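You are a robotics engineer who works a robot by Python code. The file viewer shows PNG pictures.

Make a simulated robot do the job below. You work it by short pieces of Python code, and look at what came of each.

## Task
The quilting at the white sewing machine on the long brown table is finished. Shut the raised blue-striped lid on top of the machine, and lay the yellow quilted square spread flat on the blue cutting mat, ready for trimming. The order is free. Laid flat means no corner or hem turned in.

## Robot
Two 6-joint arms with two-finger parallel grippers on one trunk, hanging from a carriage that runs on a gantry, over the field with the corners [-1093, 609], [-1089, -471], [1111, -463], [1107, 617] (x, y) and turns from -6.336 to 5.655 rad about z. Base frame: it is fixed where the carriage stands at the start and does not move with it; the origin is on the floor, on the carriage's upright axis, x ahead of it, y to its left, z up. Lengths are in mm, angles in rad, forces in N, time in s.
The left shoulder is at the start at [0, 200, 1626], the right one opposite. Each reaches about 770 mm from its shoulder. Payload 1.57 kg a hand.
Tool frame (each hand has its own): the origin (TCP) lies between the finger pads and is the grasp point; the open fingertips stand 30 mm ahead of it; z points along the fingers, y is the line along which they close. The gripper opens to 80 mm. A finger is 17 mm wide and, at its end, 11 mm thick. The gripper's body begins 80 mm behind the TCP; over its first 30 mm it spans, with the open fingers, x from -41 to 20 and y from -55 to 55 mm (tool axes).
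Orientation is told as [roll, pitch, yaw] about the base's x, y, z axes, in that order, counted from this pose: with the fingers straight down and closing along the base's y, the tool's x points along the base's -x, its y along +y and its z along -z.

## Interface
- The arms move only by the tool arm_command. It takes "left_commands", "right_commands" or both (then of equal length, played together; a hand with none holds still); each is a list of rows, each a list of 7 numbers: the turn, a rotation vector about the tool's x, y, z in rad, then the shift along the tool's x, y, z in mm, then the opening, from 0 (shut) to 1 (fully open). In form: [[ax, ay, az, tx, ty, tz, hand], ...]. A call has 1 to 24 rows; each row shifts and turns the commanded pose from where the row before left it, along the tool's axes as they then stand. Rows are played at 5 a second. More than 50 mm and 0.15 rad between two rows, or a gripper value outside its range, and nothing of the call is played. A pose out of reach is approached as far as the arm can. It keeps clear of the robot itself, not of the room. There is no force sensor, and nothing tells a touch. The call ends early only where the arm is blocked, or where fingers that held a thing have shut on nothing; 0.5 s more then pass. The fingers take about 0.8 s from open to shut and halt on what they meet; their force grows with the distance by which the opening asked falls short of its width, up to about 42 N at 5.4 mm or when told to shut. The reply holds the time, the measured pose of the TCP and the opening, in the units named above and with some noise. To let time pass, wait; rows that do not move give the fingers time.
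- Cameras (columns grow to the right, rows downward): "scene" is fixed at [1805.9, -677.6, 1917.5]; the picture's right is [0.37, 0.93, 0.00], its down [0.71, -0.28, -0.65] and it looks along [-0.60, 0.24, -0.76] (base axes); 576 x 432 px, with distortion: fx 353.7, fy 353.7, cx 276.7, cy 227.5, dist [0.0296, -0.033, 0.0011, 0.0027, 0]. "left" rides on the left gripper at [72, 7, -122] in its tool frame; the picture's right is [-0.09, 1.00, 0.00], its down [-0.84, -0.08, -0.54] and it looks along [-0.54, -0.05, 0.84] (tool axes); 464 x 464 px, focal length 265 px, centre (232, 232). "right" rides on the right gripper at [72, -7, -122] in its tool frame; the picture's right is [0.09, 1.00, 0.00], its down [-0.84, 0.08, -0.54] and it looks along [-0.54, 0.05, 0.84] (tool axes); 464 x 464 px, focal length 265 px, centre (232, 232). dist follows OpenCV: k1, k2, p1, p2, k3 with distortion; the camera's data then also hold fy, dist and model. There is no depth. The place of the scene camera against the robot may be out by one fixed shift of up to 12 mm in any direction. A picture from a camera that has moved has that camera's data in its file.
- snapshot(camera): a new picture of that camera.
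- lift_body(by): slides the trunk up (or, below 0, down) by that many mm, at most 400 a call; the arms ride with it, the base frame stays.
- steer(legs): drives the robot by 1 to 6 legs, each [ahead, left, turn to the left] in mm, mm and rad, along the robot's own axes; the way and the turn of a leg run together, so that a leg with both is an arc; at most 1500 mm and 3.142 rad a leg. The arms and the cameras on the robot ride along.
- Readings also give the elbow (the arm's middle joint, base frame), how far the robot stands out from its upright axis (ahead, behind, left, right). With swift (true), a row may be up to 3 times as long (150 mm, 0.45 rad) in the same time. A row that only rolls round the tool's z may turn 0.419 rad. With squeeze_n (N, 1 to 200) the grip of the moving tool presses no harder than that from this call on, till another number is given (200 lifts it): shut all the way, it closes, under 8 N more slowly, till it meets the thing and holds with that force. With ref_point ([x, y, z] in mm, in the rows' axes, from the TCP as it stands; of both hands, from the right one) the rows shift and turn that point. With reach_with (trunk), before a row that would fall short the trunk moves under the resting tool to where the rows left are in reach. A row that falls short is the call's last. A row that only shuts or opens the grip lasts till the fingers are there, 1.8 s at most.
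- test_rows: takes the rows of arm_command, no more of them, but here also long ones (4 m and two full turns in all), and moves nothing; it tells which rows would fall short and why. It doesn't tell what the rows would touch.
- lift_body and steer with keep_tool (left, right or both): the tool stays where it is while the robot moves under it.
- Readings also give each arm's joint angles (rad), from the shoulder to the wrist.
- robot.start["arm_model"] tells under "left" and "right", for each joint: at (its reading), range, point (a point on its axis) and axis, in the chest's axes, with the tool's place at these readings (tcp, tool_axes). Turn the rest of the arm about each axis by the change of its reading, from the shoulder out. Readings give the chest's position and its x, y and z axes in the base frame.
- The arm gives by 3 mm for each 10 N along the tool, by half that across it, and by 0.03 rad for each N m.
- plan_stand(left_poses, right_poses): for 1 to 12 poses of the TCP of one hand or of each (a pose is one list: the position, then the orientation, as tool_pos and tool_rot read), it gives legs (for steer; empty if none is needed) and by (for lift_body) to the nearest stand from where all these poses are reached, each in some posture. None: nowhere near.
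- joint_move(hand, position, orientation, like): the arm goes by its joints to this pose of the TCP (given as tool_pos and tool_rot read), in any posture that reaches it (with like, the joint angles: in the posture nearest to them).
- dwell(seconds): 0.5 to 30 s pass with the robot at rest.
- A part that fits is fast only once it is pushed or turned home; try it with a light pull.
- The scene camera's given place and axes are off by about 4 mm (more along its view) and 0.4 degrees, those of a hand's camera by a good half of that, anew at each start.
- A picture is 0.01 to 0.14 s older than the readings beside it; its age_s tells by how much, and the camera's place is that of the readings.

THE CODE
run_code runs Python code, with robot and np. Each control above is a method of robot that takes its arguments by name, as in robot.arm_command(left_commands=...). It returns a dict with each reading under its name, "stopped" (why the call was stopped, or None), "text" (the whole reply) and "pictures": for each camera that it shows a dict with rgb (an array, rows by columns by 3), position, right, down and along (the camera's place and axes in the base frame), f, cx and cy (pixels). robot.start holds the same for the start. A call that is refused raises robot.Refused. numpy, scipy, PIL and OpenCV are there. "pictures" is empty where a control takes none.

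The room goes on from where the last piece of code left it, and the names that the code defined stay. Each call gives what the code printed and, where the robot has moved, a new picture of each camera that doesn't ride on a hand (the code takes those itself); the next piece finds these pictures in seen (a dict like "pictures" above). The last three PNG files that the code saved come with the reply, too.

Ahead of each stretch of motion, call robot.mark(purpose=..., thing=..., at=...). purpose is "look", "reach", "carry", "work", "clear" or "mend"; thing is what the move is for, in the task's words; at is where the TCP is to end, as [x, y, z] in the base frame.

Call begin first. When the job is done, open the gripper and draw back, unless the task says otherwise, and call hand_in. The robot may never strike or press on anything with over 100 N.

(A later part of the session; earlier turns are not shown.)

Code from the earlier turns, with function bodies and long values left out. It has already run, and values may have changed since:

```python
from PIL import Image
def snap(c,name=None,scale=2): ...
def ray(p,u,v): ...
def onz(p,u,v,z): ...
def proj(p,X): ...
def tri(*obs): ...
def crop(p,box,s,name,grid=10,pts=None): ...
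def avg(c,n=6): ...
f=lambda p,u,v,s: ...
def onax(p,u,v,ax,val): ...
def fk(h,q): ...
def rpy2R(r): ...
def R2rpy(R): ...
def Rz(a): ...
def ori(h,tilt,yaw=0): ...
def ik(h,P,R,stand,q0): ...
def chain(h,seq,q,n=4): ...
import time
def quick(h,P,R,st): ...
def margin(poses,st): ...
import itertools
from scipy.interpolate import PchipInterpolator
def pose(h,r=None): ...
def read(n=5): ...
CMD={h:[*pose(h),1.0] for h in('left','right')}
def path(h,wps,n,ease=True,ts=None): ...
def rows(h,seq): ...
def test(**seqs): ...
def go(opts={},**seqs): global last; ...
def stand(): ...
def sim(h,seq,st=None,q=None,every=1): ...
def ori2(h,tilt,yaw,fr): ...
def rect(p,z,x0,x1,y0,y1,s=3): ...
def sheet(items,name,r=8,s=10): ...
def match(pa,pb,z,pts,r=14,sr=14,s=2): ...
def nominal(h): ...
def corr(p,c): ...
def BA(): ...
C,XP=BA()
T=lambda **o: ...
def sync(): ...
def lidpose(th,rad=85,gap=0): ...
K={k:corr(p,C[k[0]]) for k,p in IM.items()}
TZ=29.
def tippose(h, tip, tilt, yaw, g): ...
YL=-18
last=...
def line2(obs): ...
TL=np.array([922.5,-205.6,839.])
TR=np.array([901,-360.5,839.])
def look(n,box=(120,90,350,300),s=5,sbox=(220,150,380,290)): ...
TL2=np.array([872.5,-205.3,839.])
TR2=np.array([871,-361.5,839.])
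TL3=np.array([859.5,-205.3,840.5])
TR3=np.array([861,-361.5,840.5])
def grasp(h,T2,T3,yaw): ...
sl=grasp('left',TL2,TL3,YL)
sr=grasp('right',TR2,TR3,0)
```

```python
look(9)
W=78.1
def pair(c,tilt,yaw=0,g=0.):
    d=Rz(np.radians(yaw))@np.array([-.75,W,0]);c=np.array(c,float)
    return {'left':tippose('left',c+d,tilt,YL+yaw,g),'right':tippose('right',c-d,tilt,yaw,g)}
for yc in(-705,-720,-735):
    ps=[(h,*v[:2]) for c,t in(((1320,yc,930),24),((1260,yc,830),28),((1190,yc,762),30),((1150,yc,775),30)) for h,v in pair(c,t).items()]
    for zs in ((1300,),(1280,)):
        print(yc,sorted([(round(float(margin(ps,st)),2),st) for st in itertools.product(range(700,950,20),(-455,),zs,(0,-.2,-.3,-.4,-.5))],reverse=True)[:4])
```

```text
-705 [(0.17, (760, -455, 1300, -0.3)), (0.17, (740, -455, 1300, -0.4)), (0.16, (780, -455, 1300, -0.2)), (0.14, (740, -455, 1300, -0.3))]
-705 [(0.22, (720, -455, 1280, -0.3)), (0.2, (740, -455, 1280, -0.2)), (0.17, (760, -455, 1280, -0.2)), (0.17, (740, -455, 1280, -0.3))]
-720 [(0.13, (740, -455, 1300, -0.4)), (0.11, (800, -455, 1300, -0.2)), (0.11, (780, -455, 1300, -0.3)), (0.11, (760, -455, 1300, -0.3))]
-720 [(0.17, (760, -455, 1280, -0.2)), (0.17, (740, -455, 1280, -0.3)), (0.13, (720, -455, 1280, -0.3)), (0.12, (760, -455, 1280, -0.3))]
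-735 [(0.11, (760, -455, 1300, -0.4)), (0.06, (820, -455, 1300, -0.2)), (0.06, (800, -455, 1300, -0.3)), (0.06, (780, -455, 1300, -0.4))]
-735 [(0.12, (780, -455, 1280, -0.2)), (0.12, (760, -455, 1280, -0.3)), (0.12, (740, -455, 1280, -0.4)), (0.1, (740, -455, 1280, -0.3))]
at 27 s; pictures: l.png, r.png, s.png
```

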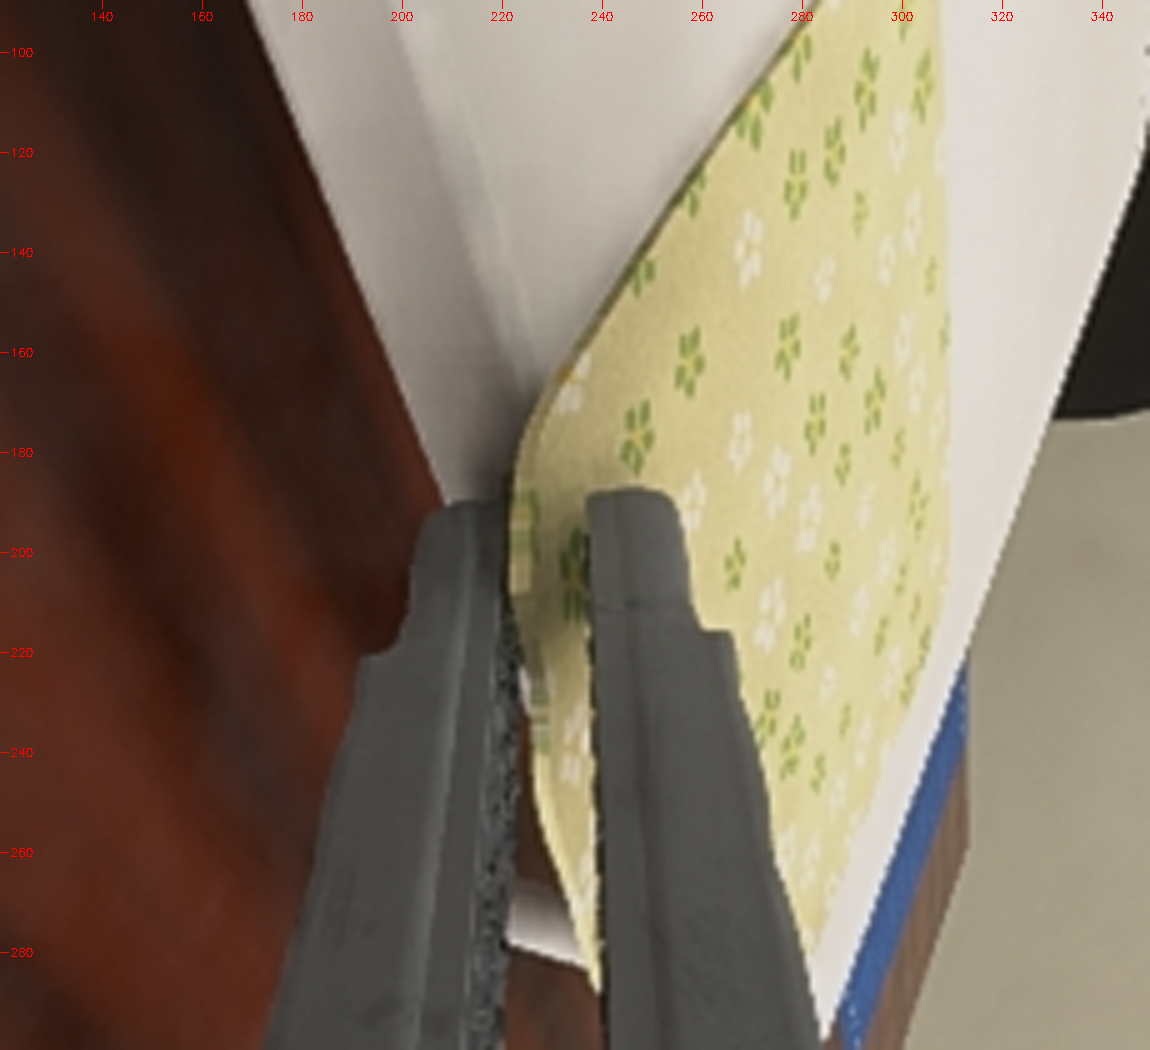

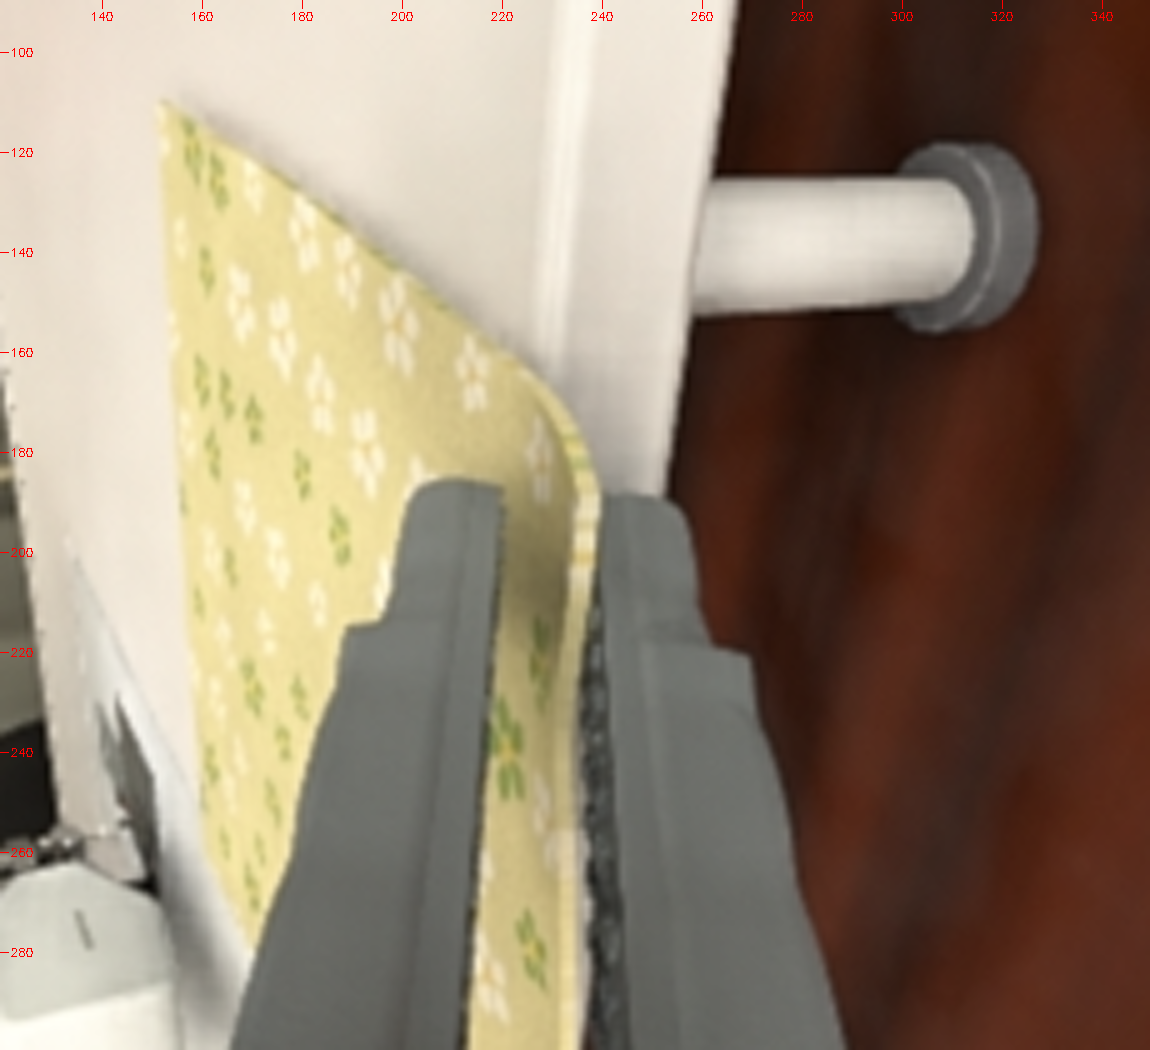

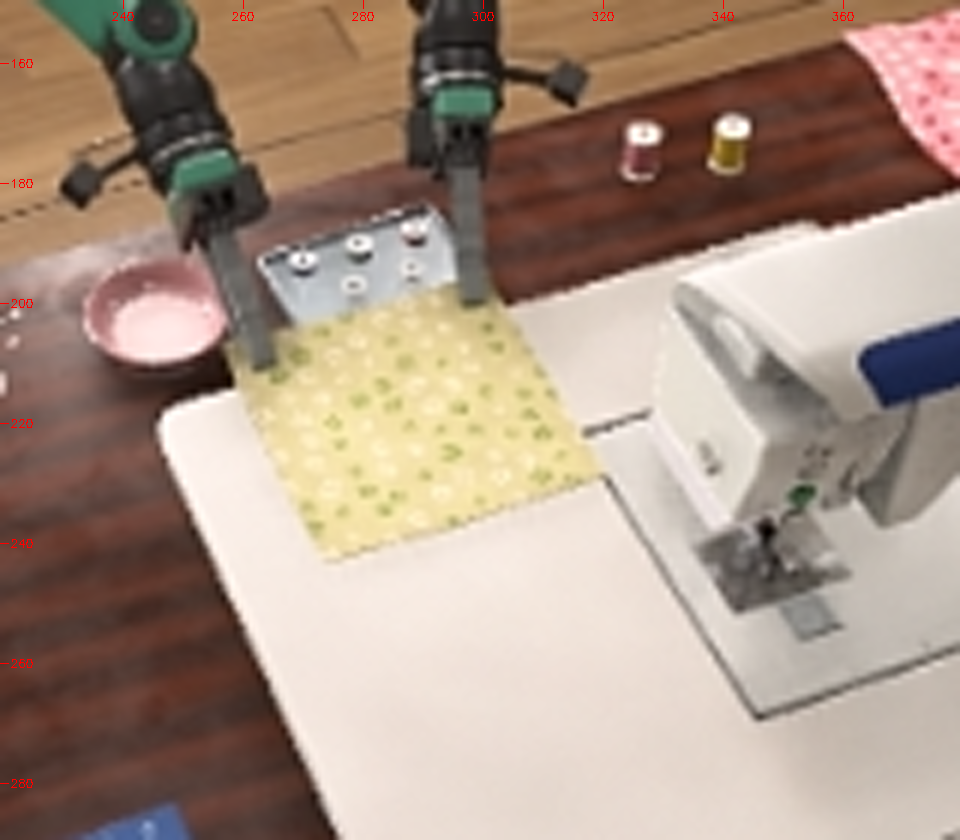

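```python
go(left=[tuple(CMD['left'])]*3,right=[tuple(CMD['right'])]*3)
look(10)
```

```text
t: 28.6
left_tool_pos: [837.1, -197.3, 856.9]
left_tool_rot: [1.088, -0.002, -1.889]
left_finger_gap: 2.8
left_joint angles: [-0.618, -0.267, 0.0, 1.407, -1.314, -0.274, -0.12]
left_elbow: [484.7, -20.4, 1090.1]
right_tool_pos: [837.6, -362.8, 855.8]
right_tool_rot: [-1.098, 0.001, 1.577]
right_finger_gap: 2.6
right_joint angles: [-0.625, -0.291, 0.0, 1.41, -1.391, -0.55, 0.103]
right_elbow: [476.7, -479.9, 1089.2]
left joints allow a turn about the tool's z of: [2.967, -3.142]
right joints allow a turn about the tool's z of: [2.967, -2.967]
trunk travel left (down, up): [-390.0, 246.0]
robot x, y, heading: [519.3, -247.6, -0.001]
stands out: [349.0, 117.0, 295.0, 301.0]
chest position: [522.6, -246.7, 1391.6]
chest axes: [[1.0, -0.003, 0.0007], [0.003, 1.0, -0.0002], [-0.0007, 0.0002, 1.0]]
left dev [2.  0.1 2.8] [-0.004 -0.005 -0.004]
right dev [ 2.2 -1.3  1.7] [-0.001 -0.016  0.006]
at 29 s; pictures: scene, l.png, r.png, s.png
```

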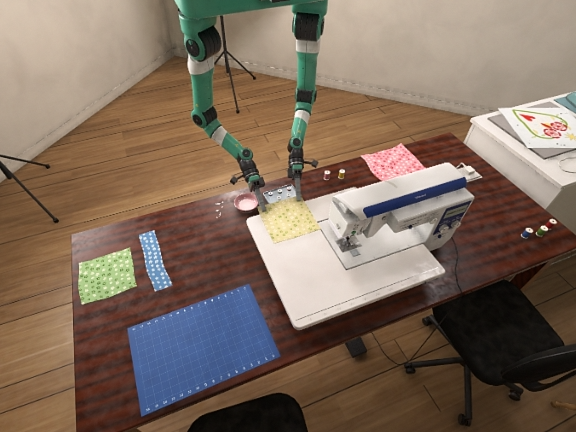

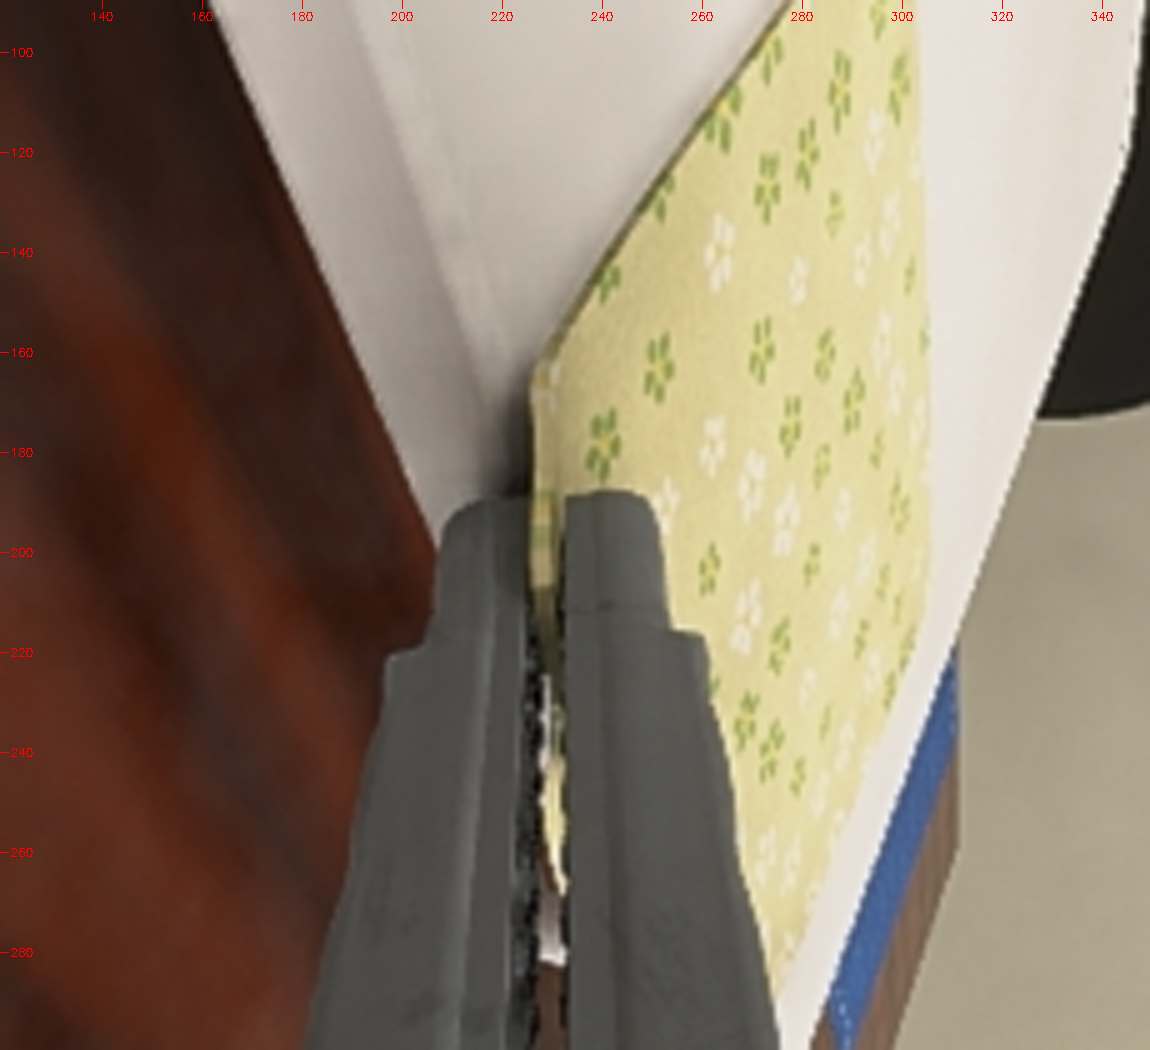

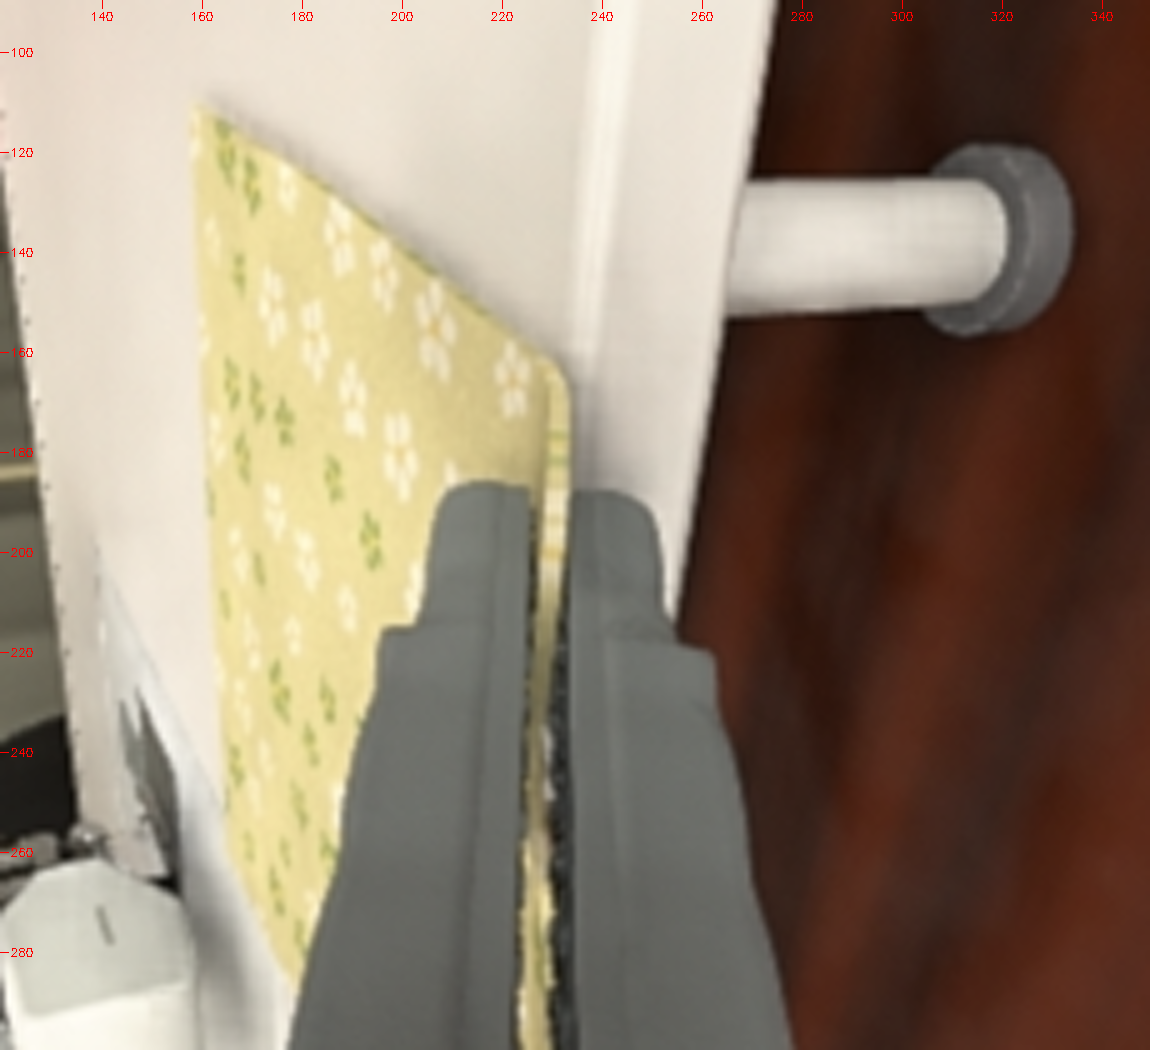

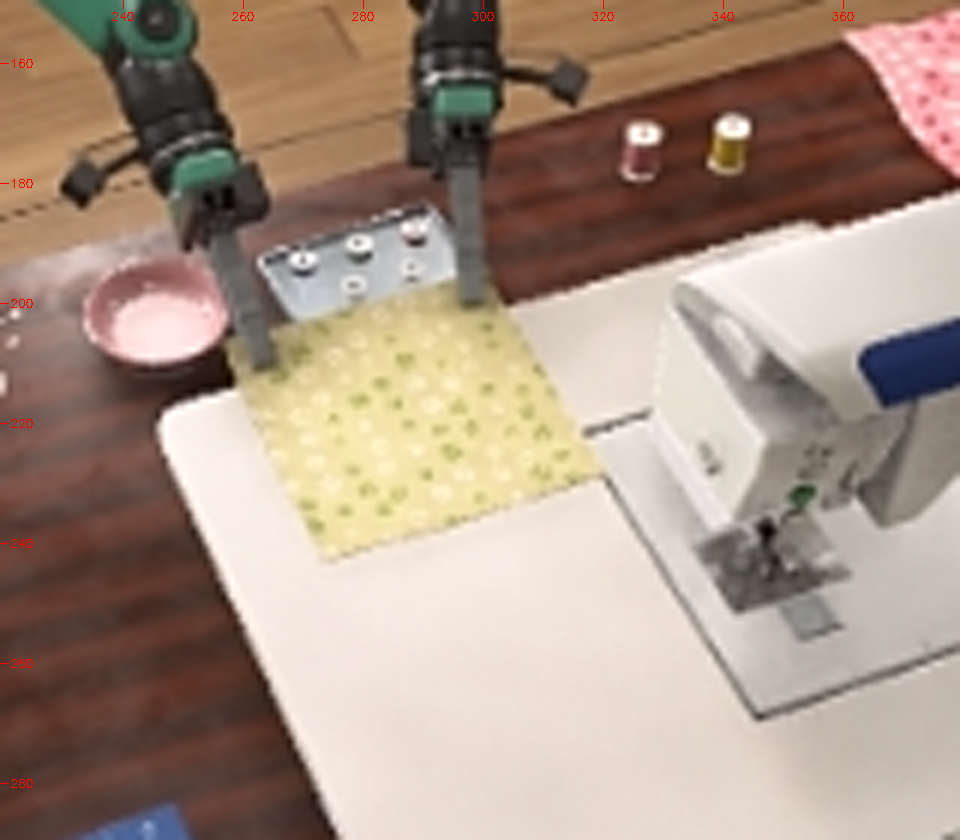

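```python
W=76.8
def pairpath(wps,n,ease=True):
    A=np.array(wps,float);d=np.r_[0,np.cumsum(np.linalg.norm(np.diff(A[:,:3],axis=0),axis=1))];w=np.ones(n)
    if ease: w[0]=w[-1]=.35;w[1]=w[-2]=.75
    V=PchipInterpolator(d/d[-1],A)(np.clip(np.cumsum(w)/w.sum(),0,1))
    ps=[pair(v[:3],v[3],v[4],v[5]) for v in V]
    return dict(left=[p['left'] for p in ps],right=[p['right'] for p in ps])
pp_=pairpath([(860.3,-283.4,840.5,28,0,0),(868,-284,890,27,0,0),(915,-292,965,22,2,0),(1005,-315,1020,20,8,0),(1120,-346,1033,22,16,0)],14)
sim('left',pp_['left'],every=2);sim('right',pp_['right'],every=2)
kw={h+'_commands':rows(h,s) for h,s in pp_.items()};tt=robot.test_rows(**kw)['text'];print(tt)
if 'every row' in tt:
    robot.mark(purpose='carry',thing='yellow quilted square',at=pp_['left'][-1][0].tolist())
    go(**pp_);look(11,(0,0,464,464),2,(200,130,400,320))
```

```text
left 0 [ 836. -199.  865.] [-0.63 -0.28  1.46 -1.19 -0.3  -0.25] 0.0
left 2 [ 846. -200.  915.] [-0.6  -0.32  1.7  -0.75 -0.38 -0.72] 0.0
left 4 [ 876. -206.  965.] [-0.57 -0.28  1.82 -0.62 -0.46 -0.89] 0.0
left 6 [ 916. -217. 1003.] [-0.56 -0.16  1.85 -0.56 -0.58 -0.97] 0.0
left 8 [ 964. -233. 1029.] [-0.57  0.02  1.76 -0.6  -0.68 -0.94] 0.0
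left 10 [1014. -251. 1039.] [-0.57  0.22  1.56 -0.68 -0.72 -0.85] 0.0
left 12 [1061. -268. 1044.] [-0.57  0.42  1.28 -0.77 -0.72 -0.73] 0.0
left 13 [1071. -271. 1044.] [-0.57  0.47  1.21 -0.8  -0.72 -0.69] 0.0
right 0 [ 836. -360.  865.] [-0.64 -0.31  1.48 -1.29 -0.58  0.  ] 0.0
right 2 [ 847. -361.  915.] [-0.6  -0.36  1.72 -1.06 -0.62 -0.31] 0.0
right 4 [ 881. -368.  965.] [-0.45 -0.33  1.86 -0.82 -0.55 -0.65] 0.0
right 6 [ 928. -378. 1003.] [-0.27 -0.22  1.91 -0.37 -0.52 -1.17] 0.0
right 8 [ 986. -394. 1029.] [-0.09 -0.05  1.84  0.07 -0.57 -1.65] 0.0
right 10 [1047. -409. 1039.] [ 0.02  0.16  1.63  0.36 -0.62 -1.95] 0.0
right 12 [1104. -424. 1044.] [ 0.08  0.38  1.35  0.57 -0.64 -2.18] 0.0
right 13 [1116. -427. 1044.] [ 0.1   0.43  1.27  0.61 -0.63 -2.23] 0.0
every row is in reach
t: 32.0
left_tool_pos: [1068.0, -272.3, 1045.1]
left_tool_rot: [1.186, -0.006, -1.611]
left_finger_gap: 2.2
left_joint angles: [-0.567, 0.457, 0.0, 1.234, -0.785, -0.724, -0.707]
left_elbow: [658.6, -133.8, 1133.0]
right_tool_pos: [1115.9, -429.4, 1043.6]
right_tool_rot: [-1.191, -0.002, 1.854]
right_finger_gap: 2.4
right_joint angles: [0.103, 0.438, 0.0, 1.255, 0.642, -0.63, -2.264]
right_elbow: [680.4, -461.3, 1131.1]
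left joints allow a turn about the tool's z of: [2.269, -3.665]
right joints allow a turn about the tool's z of: [5.236, -0.698]
trunk travel left (down, up): [-390.0, 246.0]
robot x, y, heading: [519.3, -247.6, -0.001]
stands out: [628.0, 94.0, 287.0, 310.0]
chest position: [521.8, -245.5, 1392.0]
chest axes: [[1.0, -0.003, 0.0], [0.003, 1.0, 0.0], [0.0, 0.0, 1.0]]
left dev [-3.2 -0.9  1.2] [-0.006  0.001 -0.005]
right dev [-0.1 -2.4 -0.3] [ 0.003 -0.003  0.004]
at 34 s; pictures: scene, l.png, r.png, s.png
```

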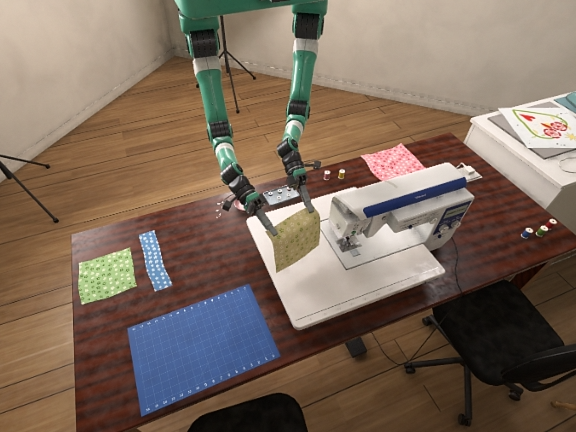

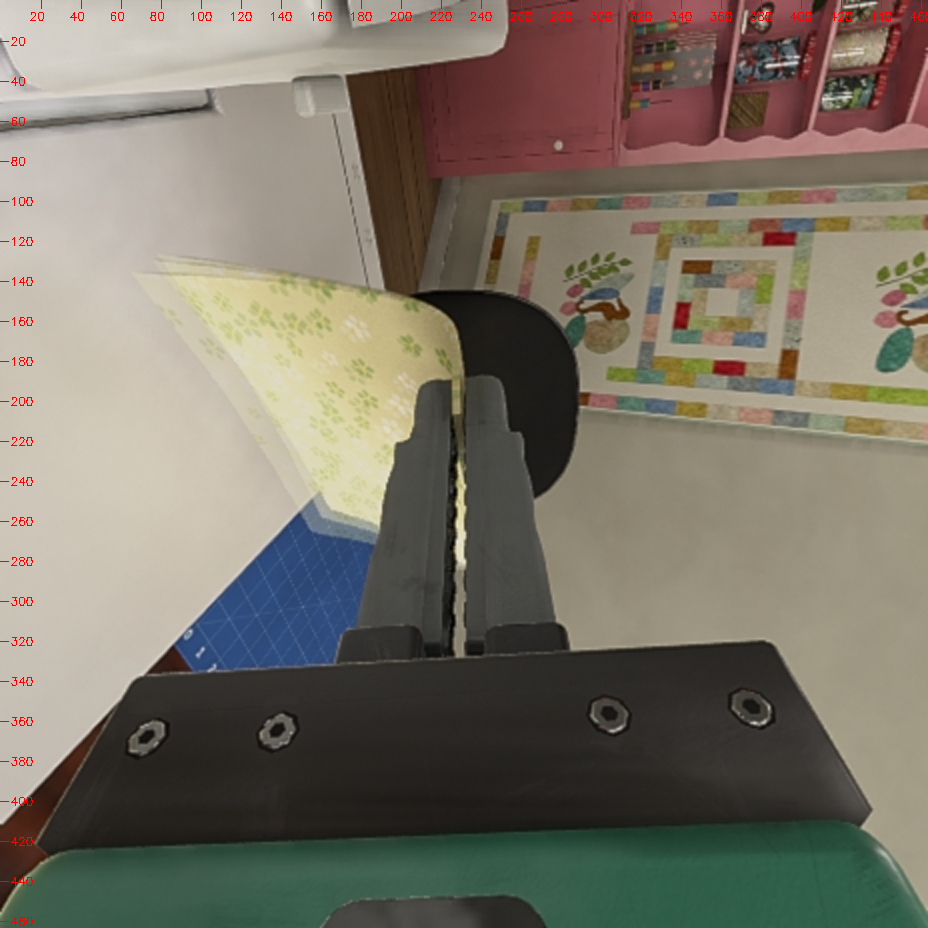

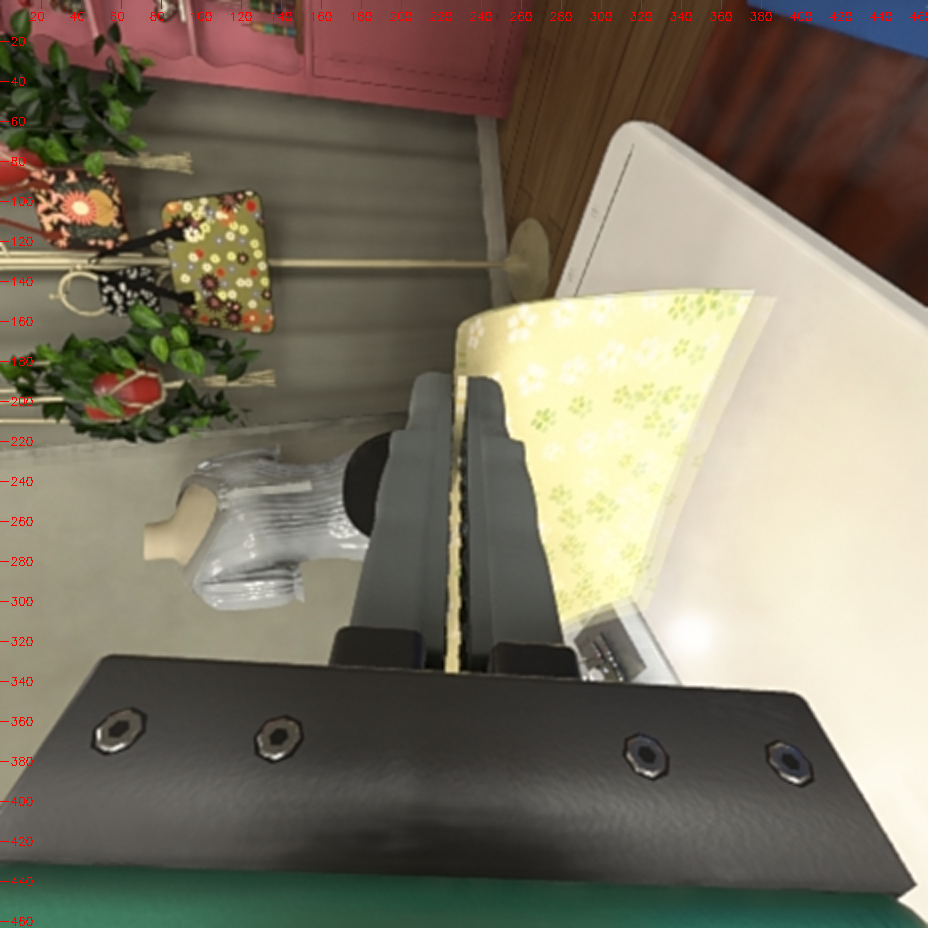

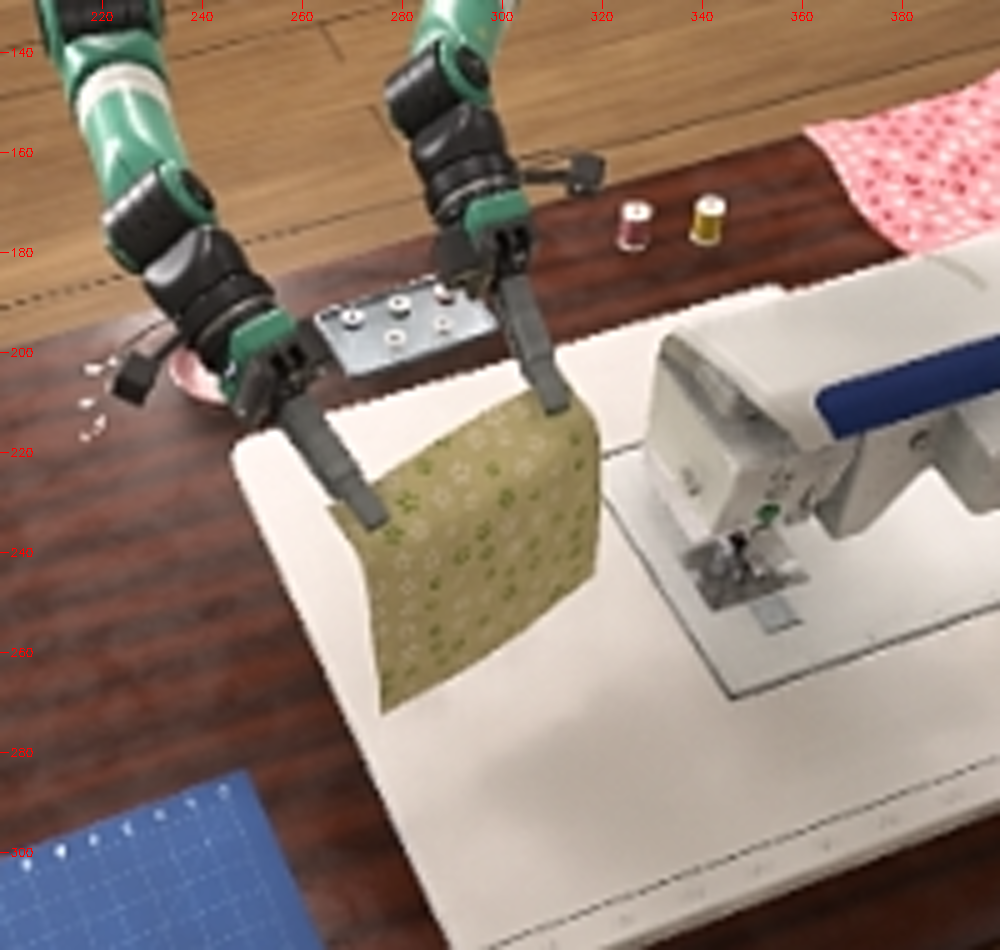

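```python
st0=np.array(stand());ch0=np.array(last['chest axes']).T
robot.mark(purpose='carry',thing='yellow quilted square',at=pair((1315,-715,928),22)['left'][0].tolist())
last=robot.steer(legs=[[270,-172,-0.28]]);print(last['text'])
if not last['stopped'] and last['left_tool_pos'][1]<-590:
    last=robot.lift_body(by=-105);print(last['text'])
st1=np.array(stand());ch1=np.array(last['chest axes']).T
for h in CMD:
    Q=Rz(np.arctan2(ch1[1,0],ch1[0,0])-np.arctan2(ch0[1,0],ch0[0,0]))
    CMD[h][0]=Q@(CMD[h][0]-st0[:3])+st1[:3];CMD[h][1]=Q@CMD[h][1];print(h,CMD[h][0]+TZ*CMD[h][1][:,2],pose(h)[0]-CMD[h][0])
time.sleep(3)
look(12,(0,0,464,464),2,(100,200,320,432))
```

```text
t: 40.4
left_tool_pos: [1212.9, -482.2, 1045.1]
left_tool_rot: [1.188, -0.007, -1.779]
left_finger_gap: 2.2
left_joint angles: [-0.567, 0.457, 0.0, 1.234, -0.784, -0.724, -0.707]
left_elbow: [832.0, -277.2, 1130.2]
right_tool_pos: [1232.8, -646.0, 1042.8]
right_tool_rot: [-1.192, -0.001, 1.686]
right_finger_gap: 2.4
right_joint angles: [0.101, 0.44, 0.0, 1.253, 0.641, -0.628, -2.262]
right_elbow: [795.6, -604.4, 1130.0]
trunk travel left (down, up): [-390.0, 246.0]
robot x, y, heading: [681.0, -363.9, -0.174]
stands out: [628.0, 94.0, 287.0, 309.0]
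chest position: [678.4, -365.6, 1390.7]
chest axes: [[0.9851, -0.1722, 0.0], [0.1722, 0.9851, 0.0], [0.0, 0.0, 1.0]]
stopped in leg 1: the robot was blocked (the scanner: something stands in the base's way); the commanded pose is now the measured one
left [1241.84757659 -489.62740867 1031.7       ] [-2.62205558  1.95481061  2.53640879]
right [1260.07793018 -642.14909306 1031.7       ] [-0.54974608 -0.92062361  0.23640879]
at 40 s; pictures: scene, l.png, r.png, s.png
```

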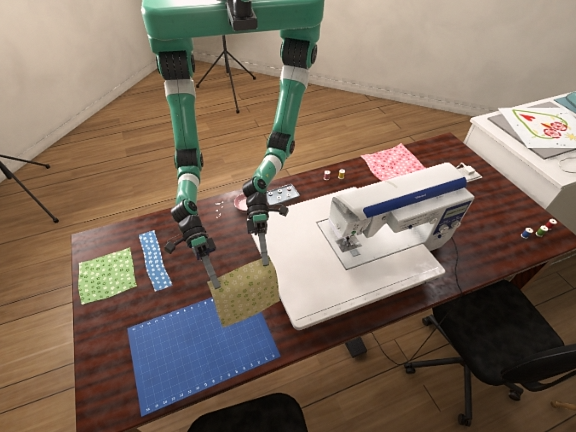

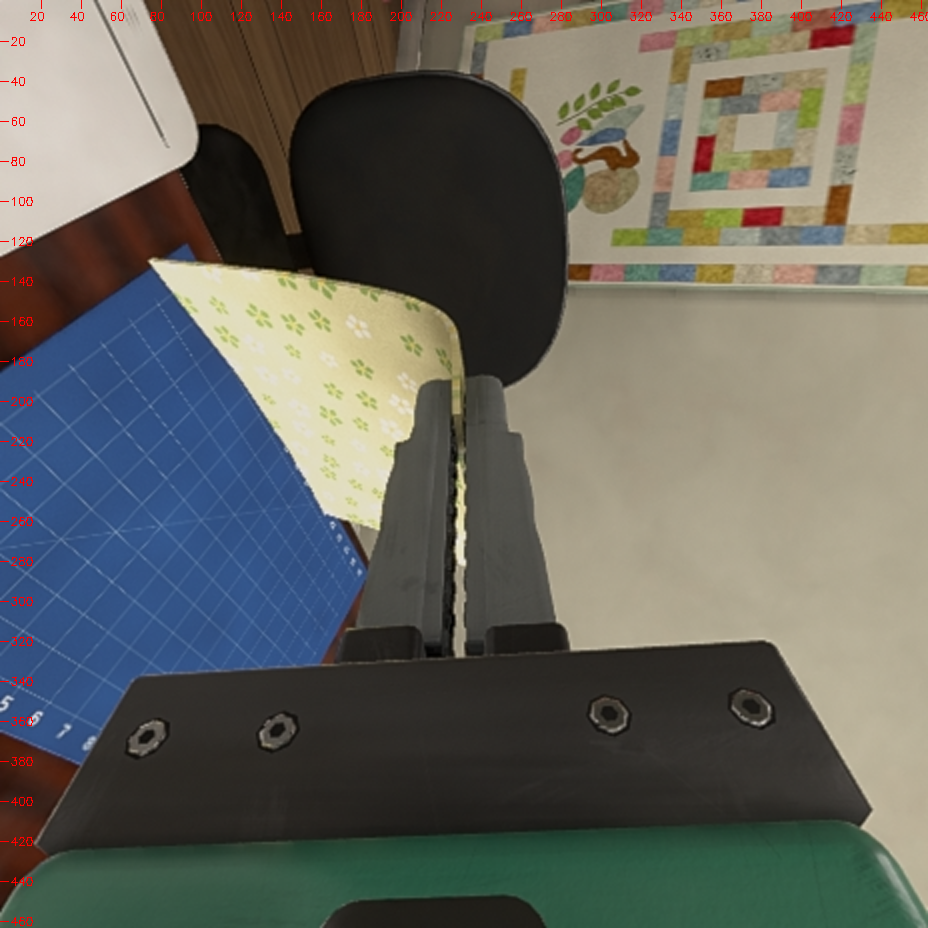

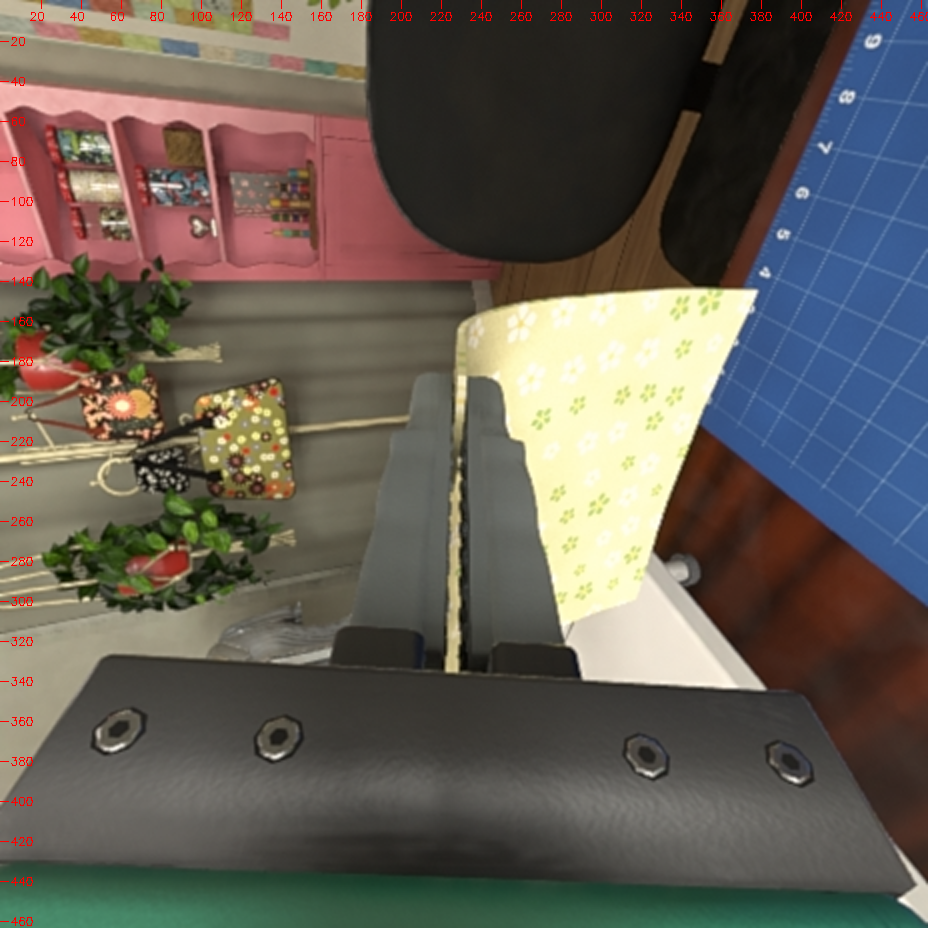

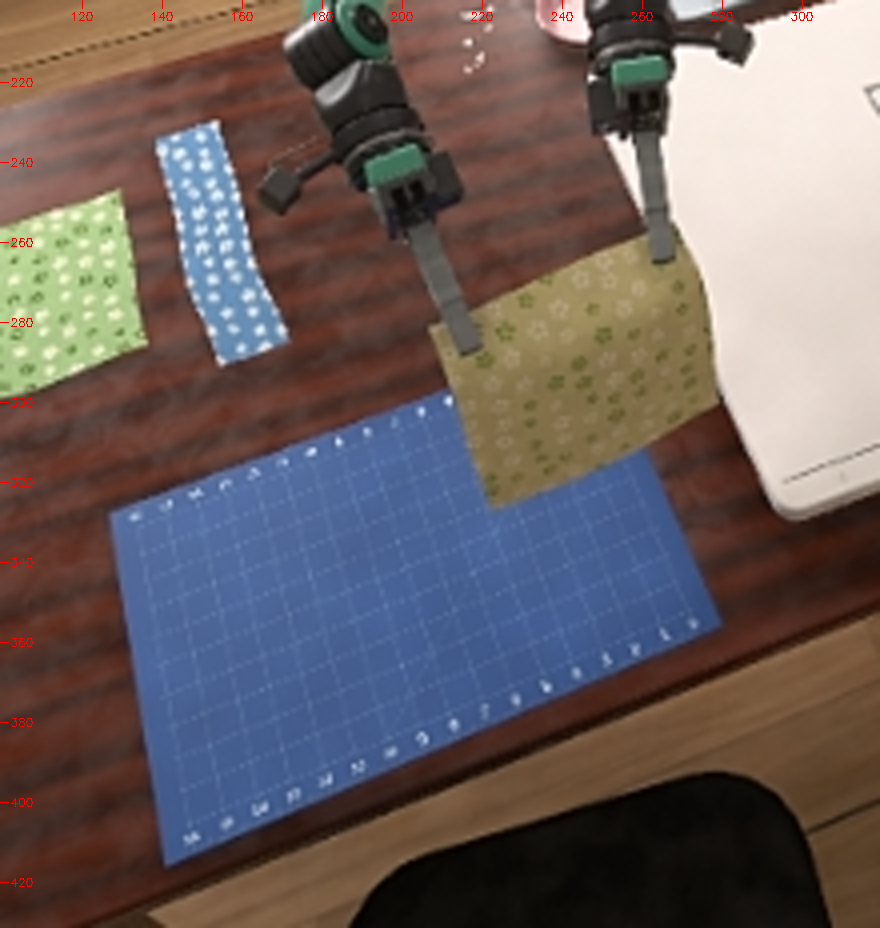

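```python
def P6(v): return [*map(float,v[0]),*map(float,R2rpy(v[1]))]
def layposes(yc,x0=1290,x1=1190): return [pair(c,t) for c,t in(((x0,yc,905),22),((x0-50,yc,825),26),((x1,yc,762),30),((x1-40,yc,775),30))]
for yc in (-660,-690,-715):
    ps=layposes(yc)
    print(yc,robot.plan_stand(left_poses=[P6(p['left']) for p in ps],right_poses=[P6(p['right']) for p in ps])['text'])
    pl=[(h,*v[:2]) for p in ps for h,v in p.items()]
    print(sorted([(round(float(margin(pl,st)),2),st) for st in itertools.product((660,680),(-365,-410,-455),range(1200,1340,20),(-.174,-.3,-.4,-.5,-.7))],reverse=True)[:6])
    print(sorted([(round(float(margin(pl,st)),2),st) for st in itertools.product((680,),(-365,),range(1140,1340,20),(-.174,-.3,-.4,-.5,-.7,-.9))],reverse=True)[:3])
print('free corners',T(L12=(74,129),R12=(319,297),S12=(279,300.5)),T(L12=(162,256),R12=(378,144),S12=(222,327)))
print('mat corner',T(L12=(94,122),R12=(351,212),S12=(279.7,356)))
```

```text
-660 legs: [[0.0, -75.0, 0.0], [0.0, 0.0, -0.262]]
by: -300.0
[(0.29, (680, -455, 1240, -0.174)), (0.29, (660, -455, 1240, -0.174)), (0.28, (660, -455, 1240, -0.3)), (0.27, (680, -455, 1260, -0.174)), (0.27, (660, -455, 1220, -0.174)), (0.26, (680, -455, 1260, -0.3))]
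[(0.17, (680, -365, 1220, -0.3)), (0.14, (680, -365, 1200, -0.174)), (0.12, (680, -365, 1220, -0.4))]
-690 legs: [[-9.0, -99.3, 0.0]]
by: -300.0
[(0.27, (660, -455, 1220, -0.174)), (0.26, (680, -455, 1260, -0.3)), (0.25, (680, -455, 1240, -0.174)), (0.23, (660, -455, 1240, -0.3)), (0.22, (680, -455, 1240, -0.3)), (0.22, (680, -455, 1220, -0.174))]
[(0.08, (680, -365, 1200, -0.3)), (0.08, (680, -365, 1180, -0.3)), (0.07, (680, -365, 1200, -0.4))]
-715 legs: [[404.0, -25.7, 0.0], [0.0, 0.0, -0.524]]
by: -200.0
[(0.23, (680, -455, 1220, -0.174)), (0.22, (680, -455, 1240, -0.3)), (0.21, (660, -455, 1220, -0.3)), (0.21, (660, -455, 1200, -0.174)), (0.18, (660, -455, 1240, -0.3)), (0.17, (680, -455, 1240, -0.4))]
[(0.03, (680, -365, 1160, -0.3)), (-0.01, (680, -365, 1160, -0.4)), (-0.03, (680, -365, 1140, -0.3))]
free corners (array([1281.5, -462.1,  872.1]), [0.7, 0.9, 0.9]) (array([1301.8, -659.3,  872.9]), [1.7, 1.4, 1.6])
mat corner (array([1401.9, -507.5,  742.9]), [7.0, 9.0, 3.3])
at 40 s; pictures: scene
```

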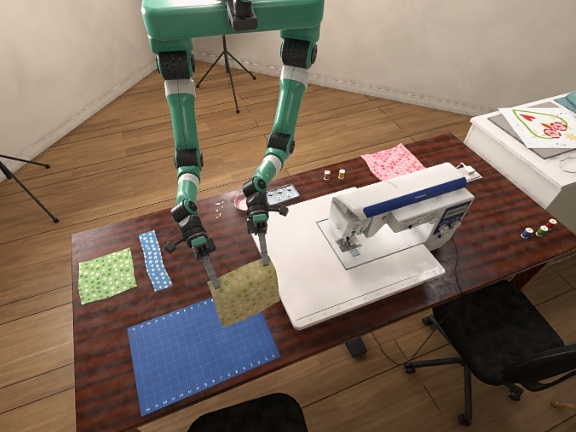

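```python
robot.mark(purpose='carry',thing='yellow quilted square',at=[1198,-644,1044])
last=robot.steer(legs=[[18,-90,-0.115]]);print(last['text'])
```

```text
t: 41.7
left_tool_pos: [1194.2, -633.7, 1044.8]
left_tool_rot: [1.187, -0.005, -1.894]
left_finger_gap: 2.2
left_joint angles: [-0.567, 0.457, 0.0, 1.236, -0.784, -0.724, -0.707]
left_elbow: [837.4, -389.1, 1134.3]
right_tool_pos: [1196.7, -797.1, 1044.2]
right_tool_rot: [-1.192, 0.002, 1.57]
right_finger_gap: 2.4
right_joint angles: [0.101, 0.44, 0.0, 1.253, 0.641, -0.628, -2.262]
right_elbow: [767.5, -708.6, 1129.7]
trunk travel left (down, up): [-390.0, 246.0]
robot x, y, heading: [675.6, -455.4, -0.29]
stands out: [628.0, 94.0, 287.0, 310.0]
chest position: [676.7, -455.3, 1391.0]
chest axes: [[0.9589, -0.2836, 0.0], [0.2836, 0.9589, -0.0002], [0.0001, 0.0002, 1.0]]
at 42 s; pictures: scene
```

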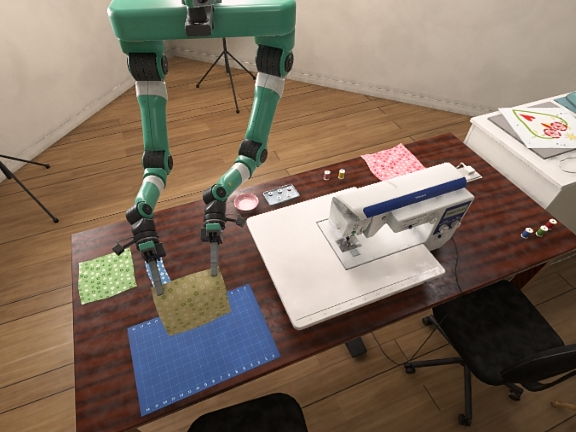

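```python
time.sleep(3)
look(13,(0,0,464,464),2,(100,200,320,432))
st2=np.array(stand());ch2=np.array(last['chest axes']).T
for h in CMD:
    Q=Rz(np.arctan2(ch2[1,0],ch2[0,0])-np.arctan2(ch1[1,0],ch1[0,0]))
    CMD[h][0]=Q@(CMD[h][0]-st1[:3])+st2[:3];CMD[h][1]=Q@CMD[h][1];print(h,CMD[h][0]+TZ*CMD[h][1][:,2],pose(h)[0]-CMD[h][0])
YC=-700
fw=pairpath([(1222,-719,1033,22,0,0),(1325,YC,1042,20,0,0)],5)
lay=pairpath([(1325,YC,914,20,0,0),(1305,YC,885,21,0,0),(1255,YC,835,25,0,0),(1210,YC,785,29,0,0),(1190,YC,764,30,0,0),(1150,YC,775,30,0,0)],10)
for h in CMD:
    q=sim(h,fw[h],every=4);s=list(stand());s[2]-=128;sim(h,lay[h],s,q)
Image.fromarray(np.hstack([rect(K[k],747,1090,1440,-850,-490,2) for k in ('L12','R12','L13')])).save('a.png')
```

```text
left [1222.2875963  -642.89036337 1032.        ] [-2.55971684  0.74585294  1.93640879]
right [1222.97263873 -796.49615986 1032.        ] [ 0.61531461 -0.74649822  1.33640879]
left 0 [1207. -632. 1045.] [-0.55  0.49  1.18 -0.8  -0.7  -0.69] 0.0
left 4 [1298. -615. 1052.] [-0.38  0.77  0.66 -1.   -0.4  -0.49] 0.0
left 0 [1293. -615.  915.] [-0.38  0.76  0.65 -1.04 -0.39 -0.44] 0.0
left 1 [1280. -615.  897.] [-0.4   0.72  0.64 -1.11 -0.39 -0.36] 0.0
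left 2 [1260. -615.  876.] [-0.43  0.67  0.68 -1.1  -0.42 -0.35] 0.0
left 3 [1239. -615.  857.] [-0.46  0.61  0.73 -1.06 -0.45 -0.37] 0.0
left 4 [1219. -615.  836.] [-0.49  0.57  0.74 -1.07 -0.48 -0.34] 0.0
left 5 [1199. -615.  815.] [-0.52  0.55  0.72 -1.1  -0.49 -0.28] 0.0
left 6 [1180. -615.  792.] [-0.55  0.53  0.66 -1.18 -0.5  -0.16] 0.0
left 7 [1158. -615.  779.] [-0.59  0.49  0.69 -1.19 -0.53 -0.12] 0.0
left 8 [1137. -615.  783.] [-0.64  0.4   0.87 -1.08 -0.6  -0.24] 0.0
left 9 [1125. -615.  790.] [-0.66  0.35  0.98 -1.02 -0.65 -0.3 ] 0.0
right 0 [1207. -794. 1045.] [ 0.08  0.48  1.2   0.63 -0.6  -2.26] 0.0
right 4 [1298. -777. 1052.] [-0.02  0.94  0.31  1.34 -0.24 -3.  ] 9.2
right 0 [1293. -777.  915.] [-0.02  0.92  0.33  1.34 -0.25 -3.  ] 8.9
right 1 [1280. -777.  897.] [-0.01  0.87  0.37  1.34 -0.25 -3.  ] 7.5
right 2 [1260. -777.  876.] [-0.    0.8   0.43  1.33 -0.27 -3.  ] 2.9
right 3 [1239. -777.  857.] [ 0.01  0.7   0.56  1.15 -0.3  -2.83] 0.0
right 4 [1219. -777.  836.] [ 0.03  0.62  0.65  1.03 -0.33 -2.72] 0.0
right 5 [1200. -777.  815.] [ 0.04  0.56  0.69  0.99 -0.35 -2.69] 0.0
right 6 [1180. -777.  792.] [ 0.05  0.52  0.7   1.04 -0.35 -2.75] 0.0
right 7 [1158. -777.  779.] [ 0.07  0.43  0.79  1.   -0.37 -2.73] 0.0
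right 8 [1137. -777.  783.] [ 0.09  0.33  0.99  0.85 -0.45 -2.57] 0.0
right 9 [1126. -777.  790.] [ 0.11  0.27  1.11  0.78 -0.49 -2.49] 0.0
at 45 s; pictures: l.png, r.png, s.png
```

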